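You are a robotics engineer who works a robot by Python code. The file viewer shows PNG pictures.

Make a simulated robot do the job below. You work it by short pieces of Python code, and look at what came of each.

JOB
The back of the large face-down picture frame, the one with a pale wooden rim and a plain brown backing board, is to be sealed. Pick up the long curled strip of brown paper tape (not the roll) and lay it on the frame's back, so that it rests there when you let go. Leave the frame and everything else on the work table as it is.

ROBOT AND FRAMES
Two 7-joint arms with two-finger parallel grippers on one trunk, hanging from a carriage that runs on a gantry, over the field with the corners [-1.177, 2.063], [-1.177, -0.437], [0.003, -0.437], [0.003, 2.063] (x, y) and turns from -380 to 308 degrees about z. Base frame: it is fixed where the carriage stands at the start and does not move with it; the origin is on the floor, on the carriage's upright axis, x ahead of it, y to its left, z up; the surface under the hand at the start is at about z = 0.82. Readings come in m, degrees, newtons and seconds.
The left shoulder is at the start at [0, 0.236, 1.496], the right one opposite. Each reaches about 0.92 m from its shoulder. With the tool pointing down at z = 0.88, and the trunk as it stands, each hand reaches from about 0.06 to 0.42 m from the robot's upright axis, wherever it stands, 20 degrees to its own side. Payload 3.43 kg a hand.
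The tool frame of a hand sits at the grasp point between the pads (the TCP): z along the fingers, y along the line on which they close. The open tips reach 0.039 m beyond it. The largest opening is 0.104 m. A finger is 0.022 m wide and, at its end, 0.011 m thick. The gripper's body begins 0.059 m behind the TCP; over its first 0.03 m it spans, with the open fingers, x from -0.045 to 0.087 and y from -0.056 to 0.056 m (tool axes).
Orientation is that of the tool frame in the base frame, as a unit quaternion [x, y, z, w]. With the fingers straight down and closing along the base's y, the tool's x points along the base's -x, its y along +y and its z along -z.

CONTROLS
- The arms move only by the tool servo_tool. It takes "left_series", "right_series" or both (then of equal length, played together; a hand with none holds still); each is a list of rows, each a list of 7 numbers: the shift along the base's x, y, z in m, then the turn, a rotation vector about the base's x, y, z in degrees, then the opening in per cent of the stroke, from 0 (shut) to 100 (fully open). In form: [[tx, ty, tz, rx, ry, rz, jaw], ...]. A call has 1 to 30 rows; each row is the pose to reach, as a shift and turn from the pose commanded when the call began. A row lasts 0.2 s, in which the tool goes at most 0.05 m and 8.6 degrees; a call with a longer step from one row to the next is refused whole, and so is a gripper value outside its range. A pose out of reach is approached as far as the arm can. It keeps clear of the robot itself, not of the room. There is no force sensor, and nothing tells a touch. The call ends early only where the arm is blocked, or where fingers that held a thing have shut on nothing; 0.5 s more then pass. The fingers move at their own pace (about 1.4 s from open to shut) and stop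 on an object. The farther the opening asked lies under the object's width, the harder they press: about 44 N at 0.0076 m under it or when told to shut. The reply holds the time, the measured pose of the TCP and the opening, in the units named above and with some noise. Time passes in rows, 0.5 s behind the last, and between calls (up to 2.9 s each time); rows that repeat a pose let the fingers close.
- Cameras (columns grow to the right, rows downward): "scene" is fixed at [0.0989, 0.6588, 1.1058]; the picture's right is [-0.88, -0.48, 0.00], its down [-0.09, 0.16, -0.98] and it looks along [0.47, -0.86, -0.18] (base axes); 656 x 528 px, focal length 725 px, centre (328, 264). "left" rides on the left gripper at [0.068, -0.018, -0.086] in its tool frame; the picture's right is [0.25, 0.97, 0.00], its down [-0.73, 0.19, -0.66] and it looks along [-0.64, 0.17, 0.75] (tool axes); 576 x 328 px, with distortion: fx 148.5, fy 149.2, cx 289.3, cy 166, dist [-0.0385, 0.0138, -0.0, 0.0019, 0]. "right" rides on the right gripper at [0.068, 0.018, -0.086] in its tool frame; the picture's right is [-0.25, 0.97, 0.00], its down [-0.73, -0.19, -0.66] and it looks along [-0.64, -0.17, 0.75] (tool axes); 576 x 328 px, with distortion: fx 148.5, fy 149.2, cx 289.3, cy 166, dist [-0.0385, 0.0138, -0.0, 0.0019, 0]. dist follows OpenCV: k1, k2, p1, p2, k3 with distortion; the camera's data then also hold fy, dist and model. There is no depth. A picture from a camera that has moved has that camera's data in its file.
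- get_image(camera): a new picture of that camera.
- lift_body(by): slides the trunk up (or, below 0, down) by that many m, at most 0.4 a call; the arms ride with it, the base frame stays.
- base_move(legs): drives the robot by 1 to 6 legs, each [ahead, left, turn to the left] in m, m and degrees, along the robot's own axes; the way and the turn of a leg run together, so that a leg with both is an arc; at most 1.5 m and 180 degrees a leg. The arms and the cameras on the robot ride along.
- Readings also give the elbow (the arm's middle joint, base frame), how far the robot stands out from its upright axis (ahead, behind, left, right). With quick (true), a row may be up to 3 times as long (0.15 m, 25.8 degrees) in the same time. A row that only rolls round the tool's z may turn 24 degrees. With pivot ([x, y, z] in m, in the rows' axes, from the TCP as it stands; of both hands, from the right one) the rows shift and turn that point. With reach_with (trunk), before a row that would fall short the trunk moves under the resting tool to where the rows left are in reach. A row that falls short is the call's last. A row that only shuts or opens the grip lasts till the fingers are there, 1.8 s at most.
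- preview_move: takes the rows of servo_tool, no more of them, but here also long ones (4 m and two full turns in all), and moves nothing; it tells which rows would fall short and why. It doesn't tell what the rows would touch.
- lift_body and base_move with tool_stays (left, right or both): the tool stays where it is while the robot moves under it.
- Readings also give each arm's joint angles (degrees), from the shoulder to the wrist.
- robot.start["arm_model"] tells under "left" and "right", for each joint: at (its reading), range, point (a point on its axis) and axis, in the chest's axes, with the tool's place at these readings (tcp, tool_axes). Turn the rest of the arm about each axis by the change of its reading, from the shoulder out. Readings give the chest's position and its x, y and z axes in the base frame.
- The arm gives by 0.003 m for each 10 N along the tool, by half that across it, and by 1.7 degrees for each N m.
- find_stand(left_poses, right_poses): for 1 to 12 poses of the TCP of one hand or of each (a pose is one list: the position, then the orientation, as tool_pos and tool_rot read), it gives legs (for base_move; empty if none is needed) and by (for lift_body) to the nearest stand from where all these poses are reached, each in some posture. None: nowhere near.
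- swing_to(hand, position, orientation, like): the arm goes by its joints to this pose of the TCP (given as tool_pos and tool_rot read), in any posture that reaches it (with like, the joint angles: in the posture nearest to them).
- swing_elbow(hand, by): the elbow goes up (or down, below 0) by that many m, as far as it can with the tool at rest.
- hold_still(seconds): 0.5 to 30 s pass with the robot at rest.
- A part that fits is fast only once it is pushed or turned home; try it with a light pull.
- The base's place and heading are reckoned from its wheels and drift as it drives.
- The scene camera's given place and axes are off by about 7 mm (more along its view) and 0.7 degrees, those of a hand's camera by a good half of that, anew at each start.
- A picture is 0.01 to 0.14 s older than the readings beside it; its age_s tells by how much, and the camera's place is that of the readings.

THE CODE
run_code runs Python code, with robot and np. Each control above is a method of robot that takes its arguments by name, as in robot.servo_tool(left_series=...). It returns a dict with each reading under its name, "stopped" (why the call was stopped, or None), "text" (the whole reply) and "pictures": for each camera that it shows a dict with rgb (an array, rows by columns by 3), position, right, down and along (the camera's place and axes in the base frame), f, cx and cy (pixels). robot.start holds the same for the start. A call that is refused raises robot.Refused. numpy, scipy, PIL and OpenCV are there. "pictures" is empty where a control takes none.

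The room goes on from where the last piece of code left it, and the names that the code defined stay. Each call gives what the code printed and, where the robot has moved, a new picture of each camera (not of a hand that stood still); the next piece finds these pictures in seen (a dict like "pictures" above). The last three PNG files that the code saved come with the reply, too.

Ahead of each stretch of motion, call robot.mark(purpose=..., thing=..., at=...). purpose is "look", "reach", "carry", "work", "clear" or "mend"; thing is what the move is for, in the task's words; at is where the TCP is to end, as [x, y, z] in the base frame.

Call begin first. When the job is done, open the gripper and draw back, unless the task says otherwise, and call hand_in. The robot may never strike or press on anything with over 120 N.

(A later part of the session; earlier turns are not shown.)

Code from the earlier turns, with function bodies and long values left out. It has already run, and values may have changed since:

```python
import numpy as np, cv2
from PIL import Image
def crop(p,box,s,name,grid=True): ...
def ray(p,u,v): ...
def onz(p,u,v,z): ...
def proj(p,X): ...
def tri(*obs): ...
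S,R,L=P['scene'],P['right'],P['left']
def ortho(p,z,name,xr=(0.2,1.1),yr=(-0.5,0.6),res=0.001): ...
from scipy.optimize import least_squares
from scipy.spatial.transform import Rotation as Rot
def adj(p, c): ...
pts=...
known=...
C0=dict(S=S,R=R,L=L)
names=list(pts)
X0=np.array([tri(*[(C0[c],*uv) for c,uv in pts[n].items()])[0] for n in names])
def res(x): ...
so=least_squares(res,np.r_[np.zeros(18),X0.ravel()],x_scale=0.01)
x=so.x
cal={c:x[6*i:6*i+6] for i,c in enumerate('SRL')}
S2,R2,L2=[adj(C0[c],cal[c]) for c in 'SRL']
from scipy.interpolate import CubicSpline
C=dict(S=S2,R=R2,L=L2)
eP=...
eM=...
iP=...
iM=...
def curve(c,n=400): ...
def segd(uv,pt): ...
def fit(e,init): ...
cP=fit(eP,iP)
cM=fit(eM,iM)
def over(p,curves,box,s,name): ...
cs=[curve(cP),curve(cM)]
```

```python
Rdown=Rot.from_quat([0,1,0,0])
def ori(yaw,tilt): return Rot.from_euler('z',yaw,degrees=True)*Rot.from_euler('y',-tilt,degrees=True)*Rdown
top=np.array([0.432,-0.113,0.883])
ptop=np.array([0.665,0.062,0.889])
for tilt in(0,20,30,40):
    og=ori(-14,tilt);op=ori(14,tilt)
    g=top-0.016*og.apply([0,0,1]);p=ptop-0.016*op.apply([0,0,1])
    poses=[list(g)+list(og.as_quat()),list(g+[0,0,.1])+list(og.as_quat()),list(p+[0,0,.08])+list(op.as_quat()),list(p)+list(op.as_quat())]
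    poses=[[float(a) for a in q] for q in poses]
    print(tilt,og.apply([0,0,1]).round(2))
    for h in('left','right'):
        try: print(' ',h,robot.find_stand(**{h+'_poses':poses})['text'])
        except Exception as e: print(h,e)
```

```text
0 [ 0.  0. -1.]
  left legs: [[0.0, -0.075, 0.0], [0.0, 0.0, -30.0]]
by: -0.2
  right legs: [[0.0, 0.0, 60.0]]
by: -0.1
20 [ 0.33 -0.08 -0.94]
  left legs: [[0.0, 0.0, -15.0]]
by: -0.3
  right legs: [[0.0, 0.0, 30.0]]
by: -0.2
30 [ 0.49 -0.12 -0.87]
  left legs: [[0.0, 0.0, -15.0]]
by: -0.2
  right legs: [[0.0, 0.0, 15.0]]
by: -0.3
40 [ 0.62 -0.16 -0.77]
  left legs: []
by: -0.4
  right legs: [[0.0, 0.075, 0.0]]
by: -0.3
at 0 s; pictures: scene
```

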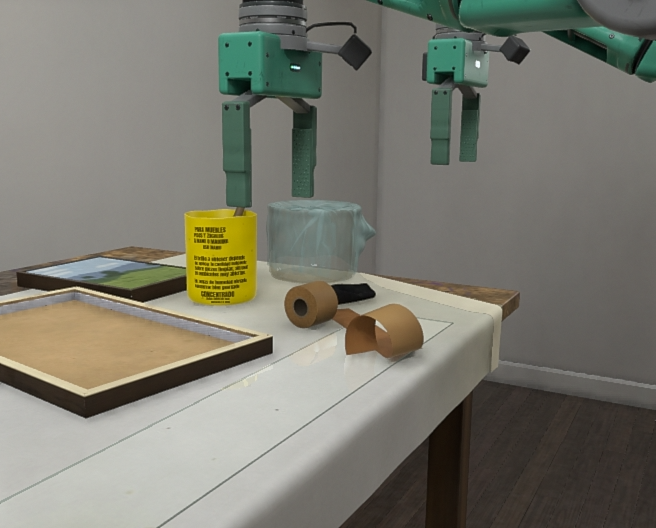

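```python
AM=robot.start['arm_model']
def fk(h,q):
    m=AM[h];Rm=np.eye(3);t=np.zeros(3);J=[]
    for a,p,ax,qi in zip(m['at'],m['point'],m['axis'],q):
        p=np.array(p);ax=np.array(ax)/np.linalg.norm(ax);J.append(Rm@p+t)
        Ri=Rot.from_rotvec(ax*np.radians(qi-a)).as_matrix()
        t=t+Rm@(p-Ri@p);Rm=Rm@Ri
    return Rm@np.array(m['tcp'])+t,Rm@np.array(m['tool_axes']).T,np.array(J)
def ik(h,pos,o,chest,head,q0):
    Rc=Rot.from_euler('z',head,degrees=True);pl=Rc.inv().apply(pos-np.array(chest));ol=Rc.inv()*o
    rg=np.array(AM[h]['range']);mid=rg.mean(1);hw=(rg[:,1]-rg[:,0])/2
    def f(q):
        p,Rm,_=fk(h,q);return np.r_[(p-pl)*1000,np.degrees((Rot.from_matrix(Rm)*ol.inv()).as_rotvec())*3,((q-mid)/hw)**5*.5,(q-q0)*.002]
    s=least_squares(f,np.clip(q0,rg[:,0]+.1,rg[:,1]-.1),bounds=(rg[:,0],rg[:,1]),max_nfev=60)
    return s.x,np.linalg.norm(s.fun[:6])
for head,dz,tilt in[(-22,-.12,20),(-22,-.12,30),(-25,-.12,20),(-25,-.12,30),(-25,-.12,10),(-25,-.15,25),(-22,-.2,30)]:
    og=ori(-14,tilt);op=ori(14,tilt)
    g=top-0.016*og.apply([0,0,1]);p=ptop-0.016*op.apply([0,0,1])
    q=np.array(AM['left']['at']);print(head,dz,tilt)
    for pos,o in[(g+[0,0,.06],og),(g,og),(g+[0,0,.09],og),(p+[0,0,.08],op),(p,op)]:
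        q,e=ik('left',pos,o,[0,0,1.496+dz],head,q);print('   ',q.round(0),round(e,1))
```

```text
-22 -0.12 20
    [-27.   9. -13. 117. 129. 118. 172.] 2.2
    [-26.   8. -13. 109. 135. 111. 172.] 19.4
    [-27.   5.  -3. 114. 125. 124. 168.] 0.0
    [  3.  30. -13.  93. 131. 115. 172.] 3.6
    [  5.  29. -13.  84. 141. 104. 172.] 25.4
-22 -0.12 30
    [-29.   6. -13. 120. 129. 112. 172.] 22.5
    [-26.   4. -13. 113. 137. 103. 172.] 38.8
    [-30.   6. -13. 123. 125. 115. 172.] 13.4
    [  2.  26. -13.  98. 132. 108. 172.] 20.8
    [  4.  24. -13.  90. 142.  96. 172.] 41.2
-25 -0.12 20
    [-25.   7. -13. 119. 128. 119. 172.] 2.8
    [-23.   7. -13. 111. 135. 112. 172.] 20.3
    [-25.   3.  -2. 116. 124. 125. 169.] 0.0
    [  6.  28. -13.  96. 131. 116. 172.] 1.5
    [  8.  27. -13.  87. 140. 105. 172.] 23.4
-25 -0.12 30
    [-26.   4. -13. 122. 128. 113. 172.] 23.4
    [-24.   3. -13. 115. 137. 104. 172.] 39.9
    [-27.   5. -13. 125. 124. 117. 172.] 14.2
    [  5.  24. -13. 101. 131. 109. 172.] 19.1
    [  7.  22. -13.  93. 141.  97. 172.] 39.7
-25 -0.12 10
    [-22.   6.  -1. 107. 126. 132. 163.] 0.0
    [-22.  10. -13. 107. 135. 118. 172.] 0.9
    [-22.   8.   0. 110. 120. 140. 157.] 0.0
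    [  8.  29.  -2.  83. 130. 126. 165.] 0.0
    [  8.  32. -13.  79. 140. 111. 172.] 8.0
-25 -0.15 25
    [-27.   6. -13. 124. 125. 119. 172.] 3.7
    [-25.   5. -13. 117. 131. 113. 172.] 21.9
    [-27.   2.  -2. 121. 121. 124. 169.] 0.0
    [  5.  26. -13. 102. 128. 116. 172.] 1.4
    [  6.  25. -13.  93. 136. 106. 172.] 23.9
-22 -0.2 30
    [-31.   1.  -0. 121. 120. 121. 171.] 0.0
    [-29.   6. -13. 122. 126. 114. 172.] 16.5
    [-31.   4.   0. 123. 116. 128. 165.] 0.0
    [  0.  24.  -3. 100. 124. 117. 171.] 0.0
    [  2.  26. -13.  98. 132. 108. 172.] 20.8
at 0 s; pictures: none, as the robot has not moved
```

```python
for head,dy,dz,tilt in[(-22,0,-.12,0),(-25,0,-.12,0),(-22,0,-.165,0),(-25,0,-.165,0),(-22,0,-.165,8),(-30,0,-.12,0),(-24,0,-.12,5)]:
    og=ori(-14,tilt);op=ori(14,tilt)
    g=top-0.016*og.apply([0,0,1]);p=ptop-0.016*op.apply([0,0,1])
    q=np.array(AM['left']['at']);print(head,dy,dz,tilt)
    for pos,o in[(g+[0,0,.06],og),(g,og),(g+[0,0,.09],og),(p+[0,0,.08],op),(p,op)]:
        q,e=ik('left',pos,o,[0,dy,1.496+dz],head,q);print('   ',q.round(0),round(e,1))
```

```text
-22 0 -0.12 0
    [-22.  10.   8.  93. 123. 144. 153.] 0.0
    [-22.  12.  -1.  92. 134. 129. 164.] 0.0
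    [-22.  -1.  34.  80. 121. 146. 151.] 0.0
    [  7.  36.   1.  67. 131. 132. 161.] 0.0
    [  7.  37.  -4.  60. 142. 115. 171.] 0.0
-25 0 -0.12 0
    [-20.   6.  11.  94. 122. 145. 153.] 0.0
    [-20.  10.  -1.  94. 133. 130. 164.] 0.0
    [-20.  -5.  38.  80. 121. 146. 152.] 0.0
    [ 10.  33.   4.  70. 130. 135. 159.] 0.0
    [ 10.  34.  -3.  64. 141. 117. 170.] 0.0
-22 0 -0.165 0
    [-22.  -6.  45.  73. 121. 146. 151.] 0.0
    [-22.   6.  14.  88. 127. 139. 157.] 0.0
    [-22. -12.  62.  62. 121. 146. 151.] 0.0
    [  7.  31.  18.  60. 126. 140. 155.] 0.0
    [  7.  37.  -2.  65. 136. 125. 166.] 0.0
-25 0 -0.165 0
    [-20.  -9.  47.  74. 121. 146. 152.] 0.0
    [-20.   4.  15.  90. 126. 140. 157.] 0.0
    [-20. -16.  64.  63. 121. 147. 151.] 0.0
    [ 10.  25.  25.  59. 125. 141. 154.] 0.0
    [ 10.  34.  -1.  69. 135. 127. 164.] 0.0
-22 0 -0.165 8
    [-24.   5.  13. 100. 118. 144. 153.] 0.0
    [-24.   9.  -1. 102. 129. 130. 164.] 0.0
    [-24.  -6.  38.  87. 117. 146. 151.] 0.0
    [  5.  31.   5.  77. 125. 135. 159.] 0.0
    [  5.  31.  -3.  75. 136. 118. 170.] 0.0
-30 0 -0.12 0
    [-15.   0.  16.  95. 122. 146. 153.] 0.0
    [-15.   6.  -0.  98. 132. 131. 164.] 0.0
    [-15. -11.  41.  82. 121. 147. 152.] 0.0
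    [ 15.  26.   9.  73. 128. 138. 156.] 0.0
    [ 15.  30.  -2.  70. 139. 120. 168.] 0.0
-24 0 -0.12 5
    [-22.   9.   1. 102. 124. 139. 158.] 0.0
    [-22.   8.  -2.  98. 134. 124. 168.] 0.0
    [-22.   4.  15.  97. 119. 145. 153.] 0.0
    [  8.  32.  -1.  77. 131. 130. 162.] 0.0
    [  8.  36. -13.  73. 140. 113. 172.] 1.9
at 0 s; pictures: none, as the robot has not moved
```

```python
robot.mark(purpose='reach',thing='long curled strip of brown paper tape',at=[0.432,-0.113,0.897])
r=robot.base_move(legs=[[0,0,-23]]);print(r['text'])
if not r['stopped']:
    r=robot.lift_body(by=-0.12);print(r['text'])
```

```text
t: 1.7
left_tool_pos: [0.4619, -0.1193, 1.0661]
left_tool_rot: [0.202, 0.979, 0.0, 0.0]
left_grip_width: 0.104
left_joint angles: [-19.0, 13.5, 6.4, 88.2, 127.2, 138.5, 146.2]
left_elbow: [0.187, 0.13, 1.2026]
right_tool_pos: [0.2643, -0.3969, 1.0926]
right_tool_rot: [0.202, 0.979, 0.0, 0.0]
right_grip_width: 0.1039
right_joint angles: [3.4, 6.2, -9.1, 119.6, 110.5, 158.9, 107.1]
right_elbow: [-0.0511, -0.2385, 1.1724]
trunk travel left (down, up): [-0.51, 0.13]
robot x, y, heading: [0.0, 0.0024, -23.3]
stands out: [0.532, 0.094, 0.326, 0.325]
chest position: [-0.0004, 0.0003, 1.4961]
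chest axes: [[0.9183, -0.3959, 0.0], [0.3959, 0.9183, 0.0001], [-0.0001, -0.0001, 1.0]]
t: 3.8
left_tool_pos: [0.4612, -0.1193, 0.9475]
left_tool_rot: [0.202, 0.979, 0.0, 0.0]
left_grip_width: 0.104
left_joint angles: [-19.0, 14.0, 5.5, 88.7, 127.1, 138.5, 146.1]
left_elbow: [0.1887, 0.1284, 1.0806]
right_tool_pos: [0.2647, -0.3966, 0.9744]
right_tool_rot: [0.202, 0.979, 0.0, 0.0]
right_grip_width: 0.1039
right_joint angles: [3.4, 6.2, -9.1, 119.6, 110.5, 158.9, 107.1]
right_elbow: [-0.0512, -0.2389, 1.051]
trunk travel left (down, up): [-0.39, 0.25]
robot x, y, heading: [0.0, 0.0023, -23.3]
stands out: [0.532, 0.094, 0.326, 0.325]
chest position: [0.0002, -0.0002, 1.3775]
chest axes: [[0.9181, -0.3963, 0.0], [0.3963, 0.9181, 0.0], [0.0, 0.0, 1.0]]
at 4 s; pictures: scene, right, left
```

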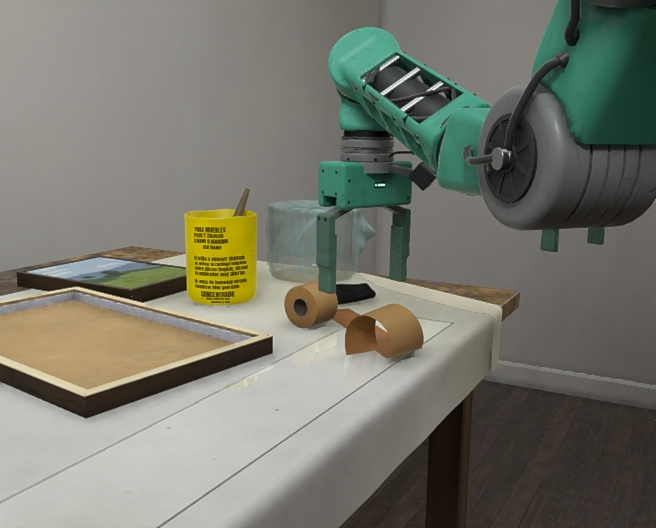

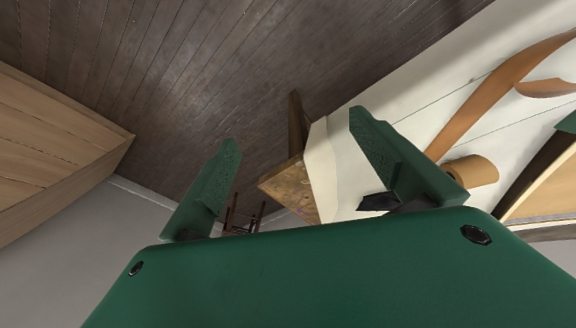

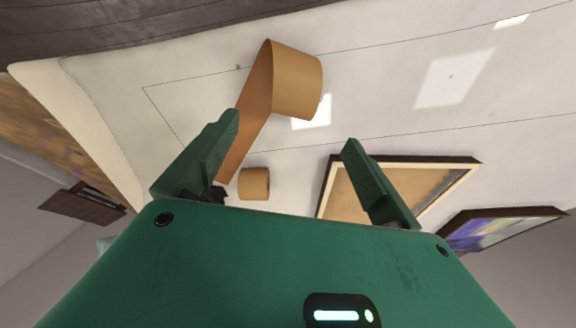

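```python
L3=adj(seen['left'],cal['L']);R3=adj(seen['right'],cal['R']);S3=adj(seen['scene'],cal['S'])
over(L3,cs,(220,25,350,135),8,'a.png')
crop(L3,(220,25,350,135),8,'b.png')
def fingers(pos,q,w,ext=0.039):
    o=Rot.from_quat(q);out=[]
    for s in(1,-1):
        out.append(np.array(pos)+o.apply([[.011,s*w/2,-.02],[.011,s*w/2,ext],[-.011,s*w/2,ext],[-.011,s*w/2,-.02]]))
    return out
over(S3,cs+fingers(r['left_tool_pos'],r['left_tool_rot'],.104),(290,220,460,375),6,'c.png')
for n in('g2','dot','F1t','F2t','F1b'): print(n,proj(L3,x[18:].reshape(-1,3)[names.index(n)]).round(1))
```

```text
g2 [[139.3  87.8]]
dot [[451.6  76.6]]
F1t [[484.9 163.9]]
F2t [[332.2 162.1]]
F1b [[473.3 156.4]]
at 4 s; pictures: a.png, b.png, c.png
```

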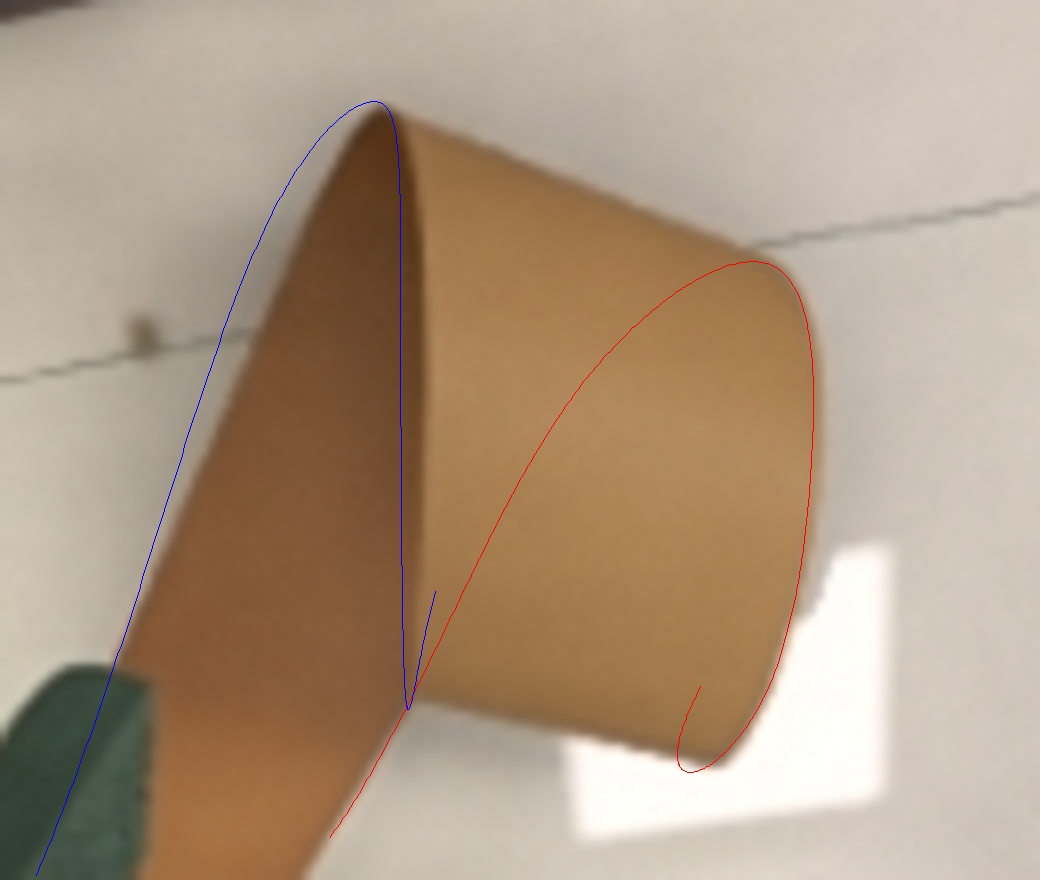

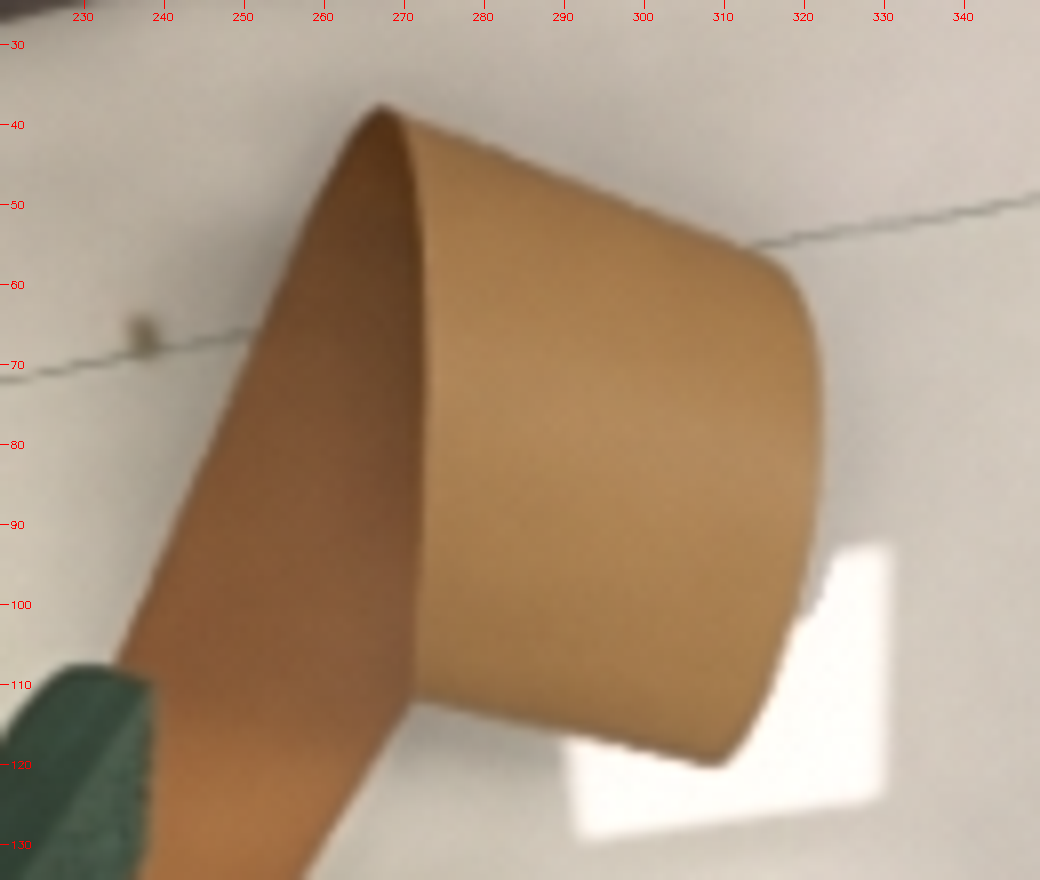

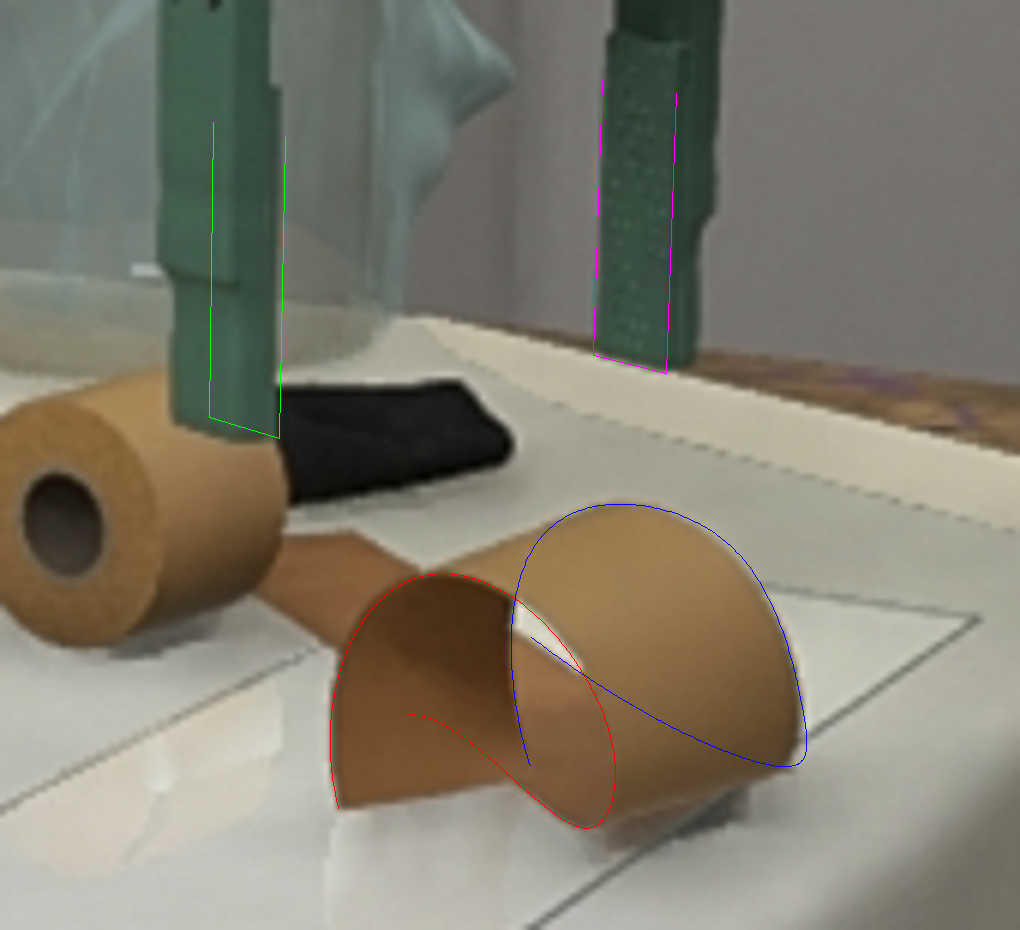

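```python
C['L3']=L3
eP['L3']=[(318,59),(321,66),(322.3,75),(322,86),(320.5,97),(317,108),(312,118)]
eM['L3']=[(242,87),(251,67),(259,49),(264,40.5),(267,37.5),(270,41),(272,51),(272.7,65),(272.6,80),(272,95),(271,110)]
cP=fit(eP,cP);cM=fit(eM,cM);cs=[curve(cP),curve(cM)]
print(np.c_[curve(cP,22),curve(cM,22)][10:18].round(4))
def ease(n):
    t=np.arange(1,n+1)/n;return t*t*(3-2*t)
g=np.array([0.4305,-0.111,0.896])
d=g-np.array(r['left_tool_pos'])
rows=[[*(d*s),0,0,9.3*s,100-27*s] for s in ease(6)]
rows=np.array(rows).tolist()
pv=robot.preview_move(left_series=rows);print(pv['text'])
robot.mark(purpose='reach',thing='long curled strip of brown paper tape',at=g.tolist())
r=robot.servo_tool(left_series=rows);print(r['text'])
```

```text
2.7434212594699914
8.920127107227417
[[ 0.4124 -0.0866  0.8617  0.3906 -0.1298  0.867 ]
 [ 0.4185 -0.0859  0.8702  0.3969 -0.1288  0.8772]
 [ 0.4268 -0.0867  0.8764  0.4063 -0.1297  0.8843]
 [ 0.4361 -0.0884  0.8797  0.4179 -0.1323  0.8876]
 [ 0.4456 -0.0907  0.8799  0.43   -0.136   0.8869]
 [ 0.4549 -0.0937  0.877   0.4408 -0.1396  0.8827]
 [ 0.4633 -0.0974  0.8711  0.4487 -0.1424  0.8754]
 [ 0.4703 -0.101   0.863   0.4535 -0.1442  0.8659]]
every row is in reach
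t: 5.4
left_tool_pos: [0.4305, -0.1109, 0.8954]
left_tool_rot: [0.123, 0.992, 0.0, -0.001]
left_grip_width: 0.0775
left_joint angles: [-20.8, 9.3, 1.9, 91.2, 133.9, 128.6, 163.9]
left_elbow: [0.1605, 0.15, 1.0672]
right_tool_pos: [0.2646, -0.3967, 0.974]
right_tool_rot: [0.202, 0.979, 0.0, 0.0]
right_grip_width: 0.1039
right_joint angles: [3.4, 6.2, -9.1, 119.6, 110.6, 158.8, 107.2]
right_elbow: [-0.0519, -0.2353, 1.0531]
left joints allow a turn about the tool's z of: [340.0, 0.0]
trunk travel left (down, up): [-0.39, 0.25]
robot x, y, heading: [0.0, 0.0024, -23.3]
stands out: [0.498, 0.094, 0.327, 0.326]
chest position: [0.0002, -0.0003, 1.3775]
chest axes: [[0.9181, -0.3963, 0.0], [0.3963, 0.9181, 0.0], [0.0, 0.0, 1.0]]
at 5 s; pictures: scene, left
```

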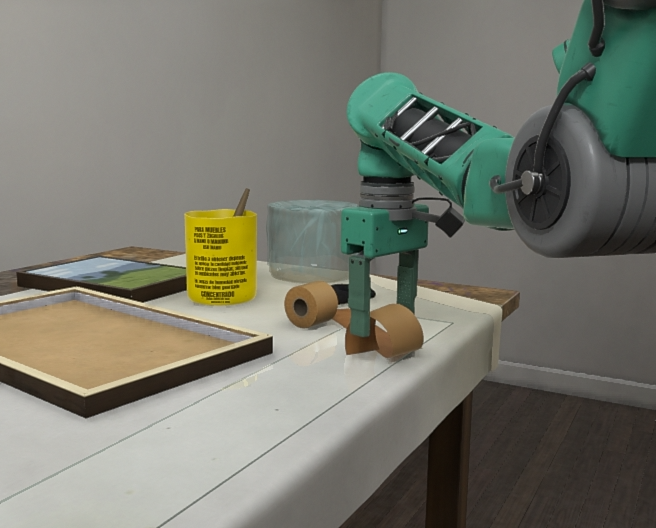

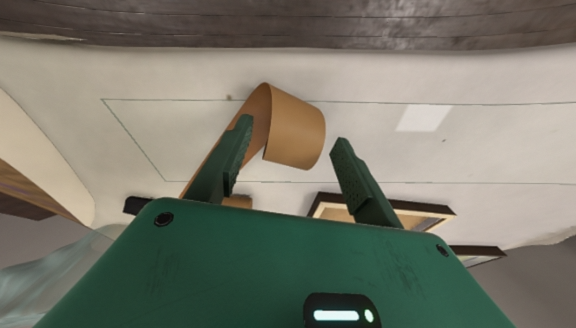

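```python
r=robot.servo_tool(left_series=[[0,0,0,0,0,0,39]]);print(r['text'])
L4=adj(robot.get_image(camera='left')['pictures']['left'],cal['L']);S4=adj(robot.get_image(camera='scene')['pictures']['scene'],cal['S'])
fg=fingers(r['left_tool_pos'],r['left_tool_rot'],r['left_grip_width'])
over(L4,cs+fg,(200,60,380,220),6,'a.png');over(S4,cs+fg,(290,240,460,375),6,'b.png')
```

```text
t: 7.4
left_tool_pos: [0.4305, -0.1109, 0.8949]
left_tool_rot: [0.123, 0.992, 0.0, -0.001]
left_grip_width: 0.0405
left_joint angles: [-20.8, 9.4, 1.9, 91.1, 134.0, 128.5, 163.9]
left_elbow: [0.1605, 0.15, 1.0672]
right_tool_pos: [0.2646, -0.3967, 0.974]
right_tool_rot: [0.202, 0.979, 0.0, 0.0]
right_grip_width: 0.1039
right_joint angles: [3.4, 6.2, -9.1, 119.6, 110.6, 158.8, 107.2]
right_elbow: [-0.0519, -0.2353, 1.0531]
left joints allow a turn about the tool's z of: [340.0, 0.0]
trunk travel left (down, up): [-0.39, 0.25]
robot x, y, heading: [0.0, 0.0024, -23.3]
stands out: [0.498, 0.094, 0.327, 0.326]
chest position: [0.0002, -0.0002, 1.3775]
chest axes: [[0.9181, -0.3963, 0.0], [0.3963, 0.9181, 0.0], [0.0, 0.0, 1.0]]
at 8 s; pictures: scene, left, a.png, b.png
```

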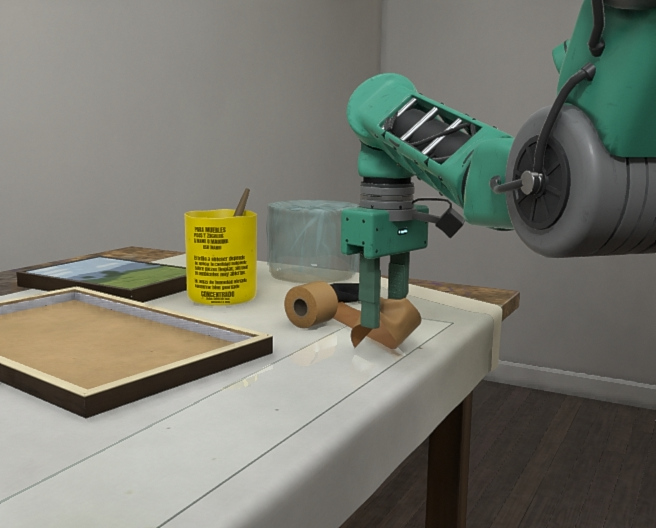

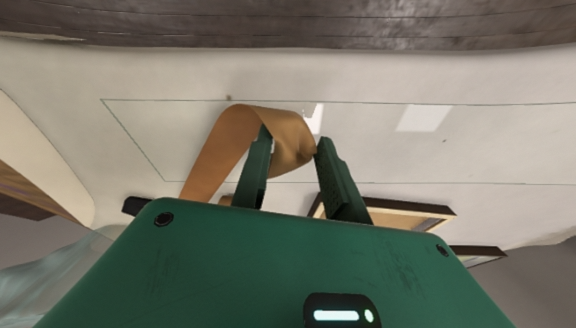

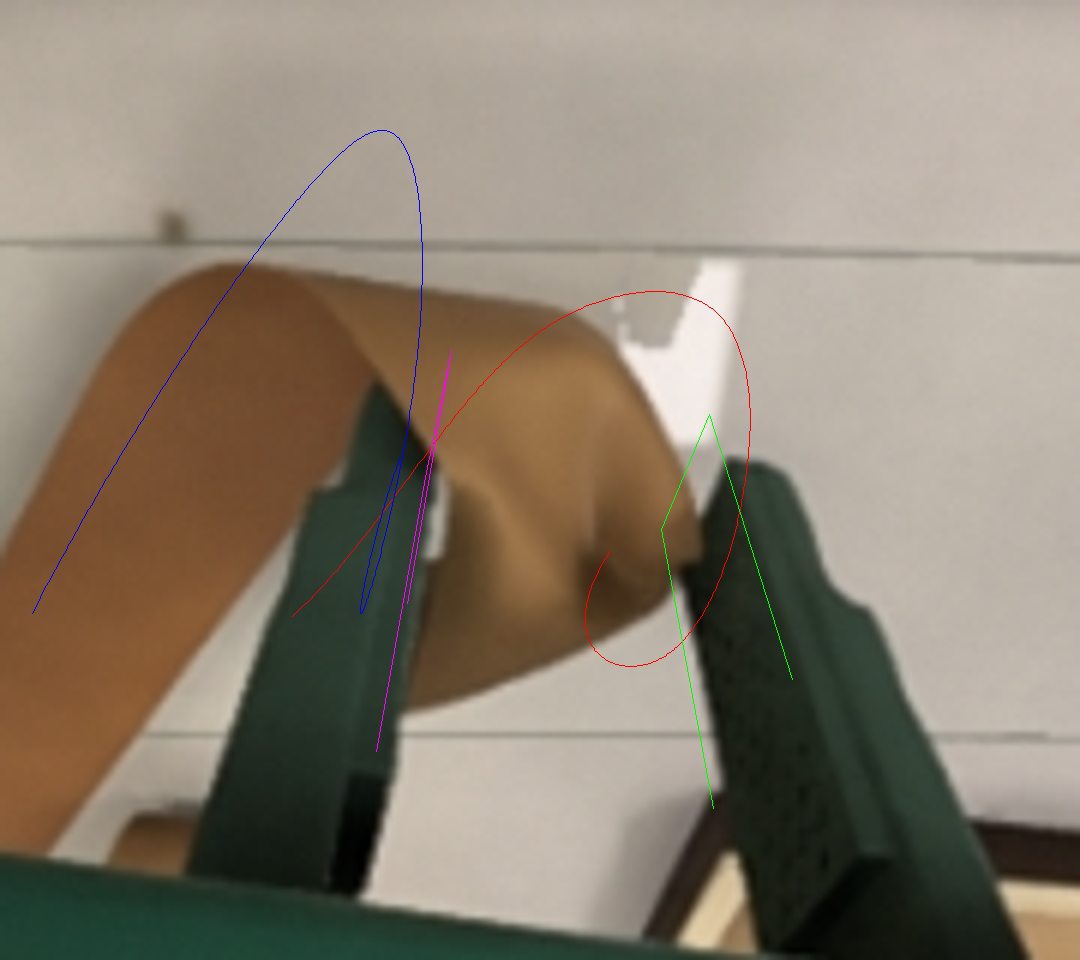

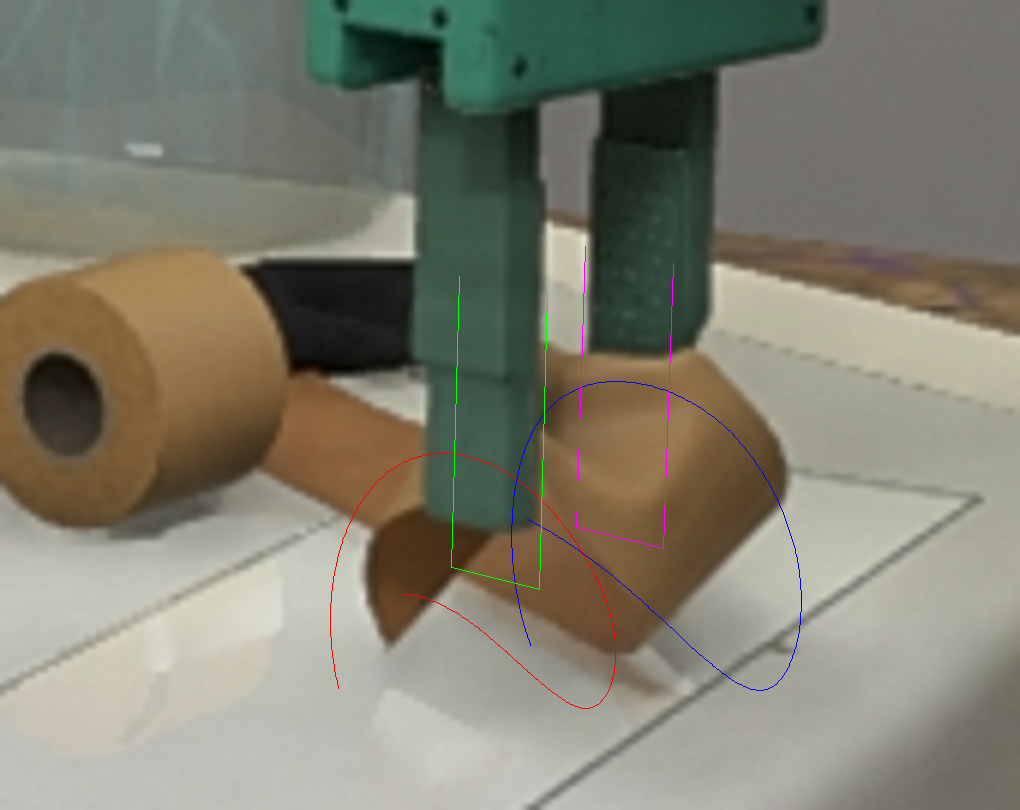

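```python
def avg(cam,n=4):
    ps=[robot.get_image(camera=cam)['pictures'][cam] for _ in range(n)]
    p=dict(ps[-1]);p['rgb']=np.mean([q['rgb'].astype(float) for q in ps],0).round().astype(np.uint8)
    return adj(p,cal[cam[0].upper()])
L5=avg('left');S5=avg('scene');R5=avg('right')
crop(L5,(250,95,350,190),10,'a.png');crop(S5,(335,285,435,370),10,'b.png');crop(R5,(416,0,576,190),5,'c.png')
print(np.abs(L5['rgb'].astype(int)-L4['rgb'])[100:180,260:330].max(2).mean(),np.abs(S5['rgb'].astype(int)-S4['rgb'])[295:355,345:425].max())
```

```text
5.319464285714286 3
at 8 s; pictures: a.png, b.png, c.png
```

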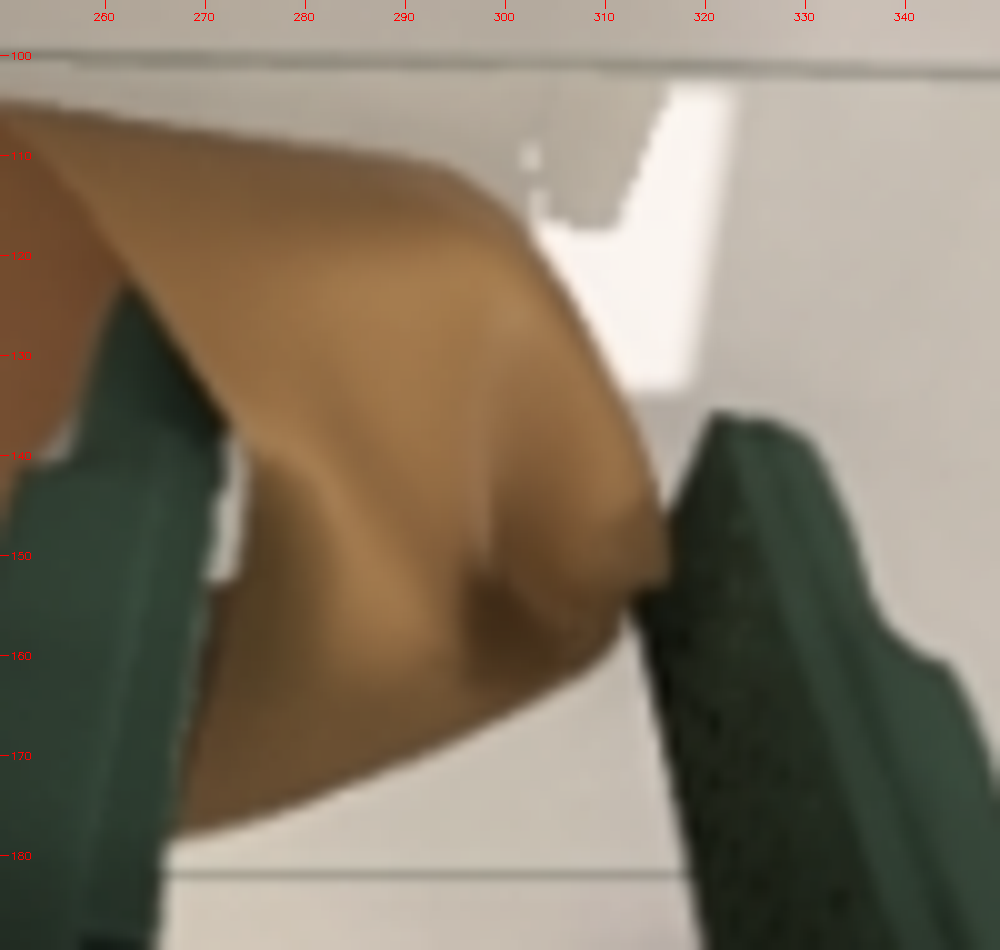

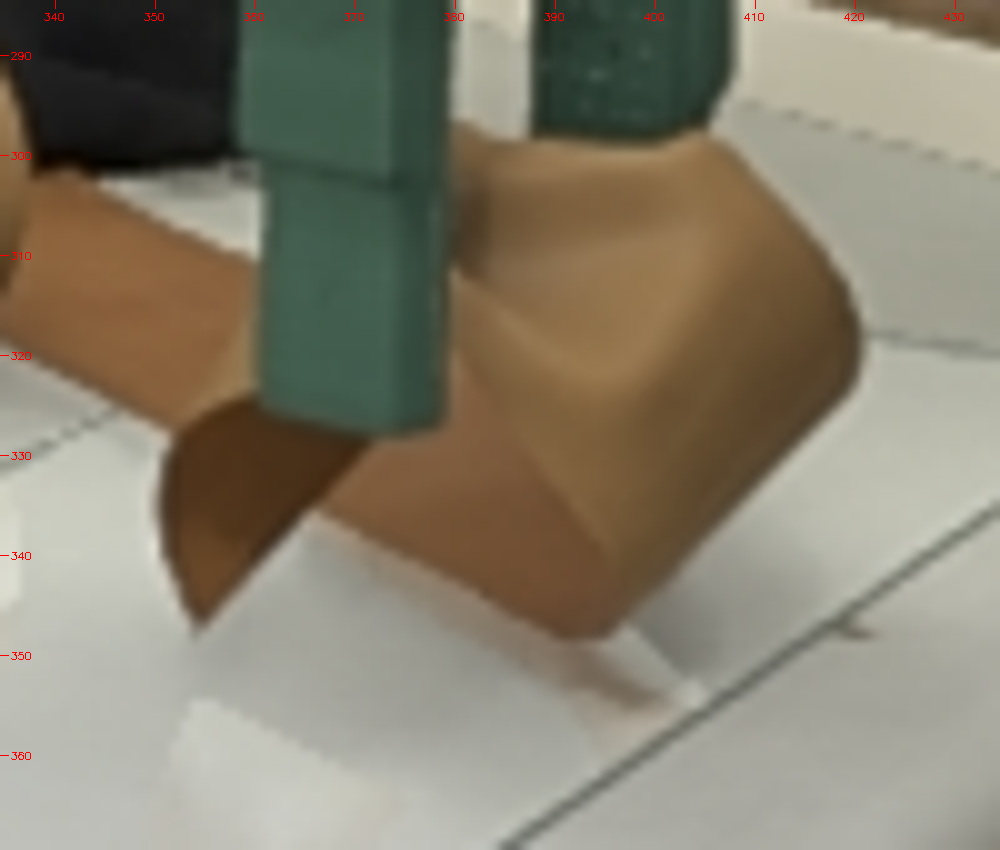

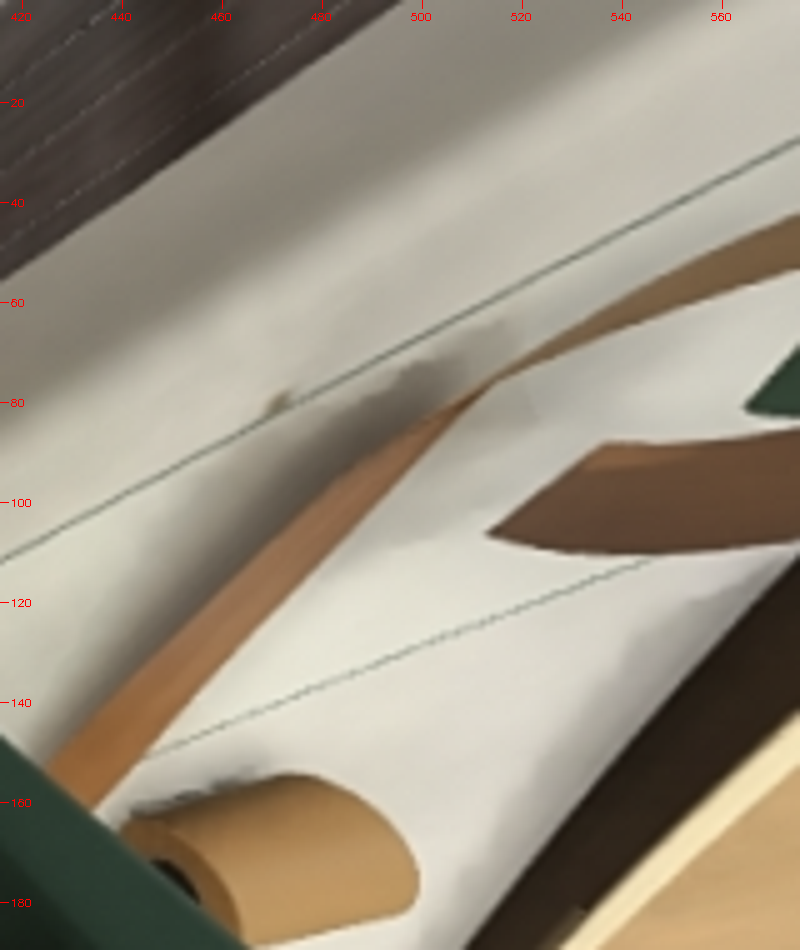

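```python
def onpad(p,u,v,side,r):
    o=Rot.from_quat(r['left_tool_rot']);c,d=ray(p,u,v)
    c=o.inv().apply(c-np.array(r['left_tool_pos']));d=o.inv().apply(d)
    y=side*r['left_grip_width']/2
    return (c+d*(y-c[1])/d[1]).round(4)
for uv in[(321.3,135.7),(313,154),(316.4,152.5),(316,146)]: print('L +',uv,onpad(L5,*uv,1,r))
for uv in[(379,326.5),(380,312)]: print('S +',uv,onpad(S5,*uv,1,r))
for uv in[(404,297.5),(388,298.5),(381,297)]: print('S -',uv,onpad(S5,*uv,-1,r))
print(tri((L5,321.3,135.7),(S5,379,326.5)))
print(tri((L5,272.5,137.5),(S5,404.5,297.5)))
crop(S5,(260,260,460,380),6,'a.png');crop(L5,(100,80,340,230),5,'b.png')
```

```text
L + (321.3, 135.7) [0.0127 0.0202 0.023 ]
L + (313, 154) [-0.007   0.0202  0.0231]
L + (316.4, 152.5) [-0.0008  0.0202  0.0171]
L + (316, 146) [0.0011 0.0202 0.0245]
S + (379, 326.5) [0.01   0.0202 0.0255]
S + (380, 312) [0.0108 0.0202 0.0079]
S - (404, 297.5) [ 0.015  -0.0202 -0.0033]
S - (388, 298.5) [-0.0088 -0.0202  0.002 ]
S - (381, 297) [-0.0196 -0.0203  0.002 ]
(array([ 0.4248, -0.0875,  0.8697]), [array([0.1, 0.4]), array([0.3, 0.2])])
(array([ 0.4098, -0.1259,  0.8985]), [array([0.1, 0.2]), array([0.1, 0.1])])
at 8 s; pictures: a.png, b.png
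```

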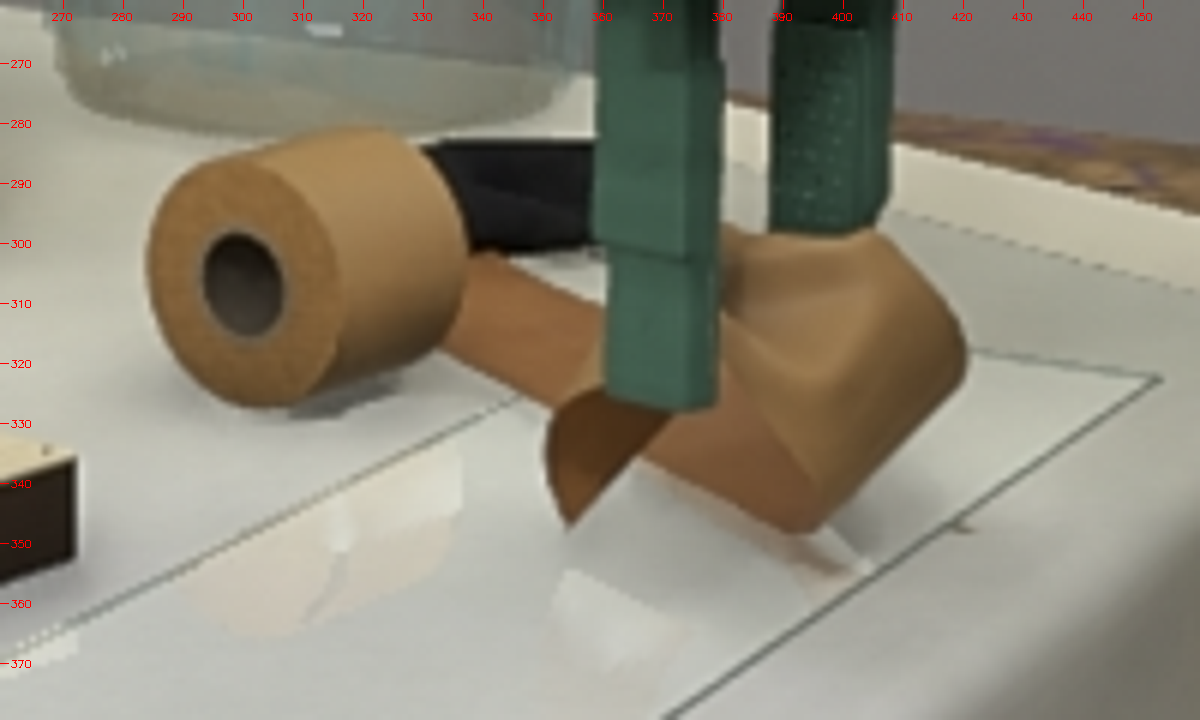

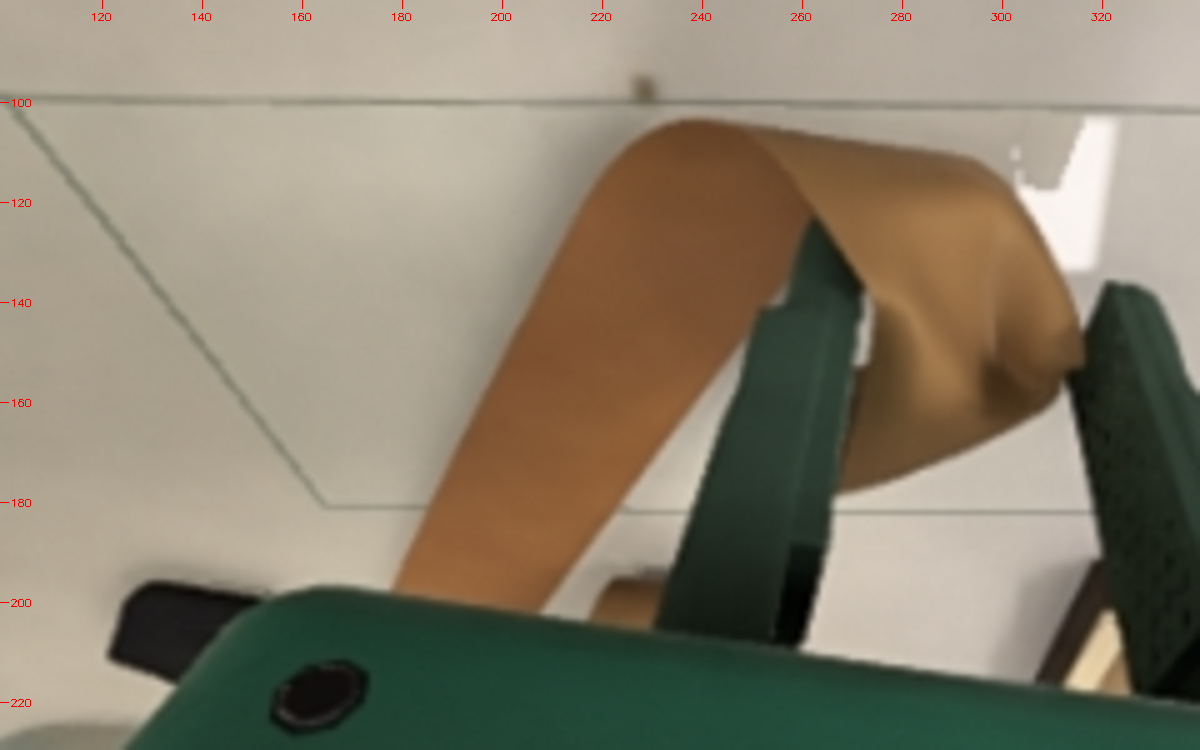

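```python
rows=np.array([[0,0,0.11*s,0,0,0,39] for s in ease(10)]).tolist()
print(robot.preview_move(left_series=rows)['text'])
robot.mark(purpose='carry',thing='long curled strip of brown paper tape',at=[0.4305,-0.111,1.005])
r=robot.servo_tool(left_series=rows);print(r['text'])
```

```text
every row is in reach
t: 10.0
left_tool_pos: [0.4324, -0.1116, 1.0035]
left_tool_rot: [0.123, 0.992, 0.0, -0.001]
left_grip_width: 0.0405
left_joint angles: [-20.8, 7.3, 15.7, 93.8, 109.8, 159.6, 139.6]
left_elbow: [0.1772, 0.1361, 1.084]
right_tool_pos: [0.2647, -0.3967, 0.974]
right_tool_rot: [0.202, 0.979, 0.0, 0.0]
right_grip_width: 0.1039
right_joint angles: [3.4, 6.2, -9.1, 119.6, 110.6, 158.7, 107.2]
right_elbow: [-0.0519, -0.2353, 1.0531]
left joints allow a turn about the tool's z of: [340.0, -30.0]
trunk travel left (down, up): [-0.39, 0.25]
robot x, y, heading: [0.0, 0.0024, -23.3]
stands out: [0.504, 0.094, 0.327, 0.326]
chest position: [0.0002, -0.0003, 1.3775]
chest axes: [[0.9181, -0.3963, 0.0001], [0.3963, 0.9181, 0.0], [0.0, 0.0, 1.0]]
at 10 s; pictures: scene, left
```

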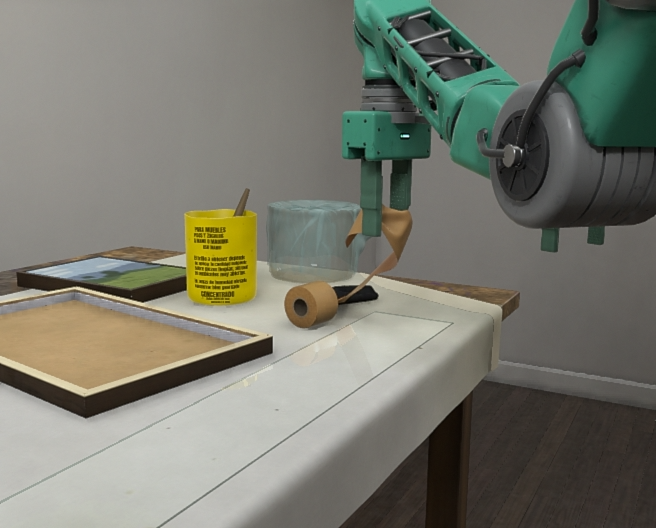

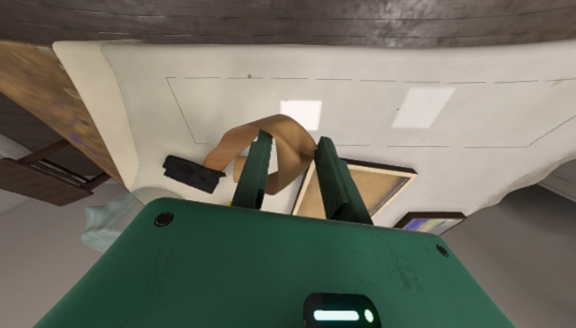

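```python
L6=avg('left');S6=avg('scene');R6=avg('right')
crop(L6,(150,100,350,220),6,'a.png');crop(S6,(270,190,440,340),6,'b.png');crop(R6,(340,30,576,230),5,'c.png')
```

```text
at 10 s; pictures: a.png, b.png, c.png
```

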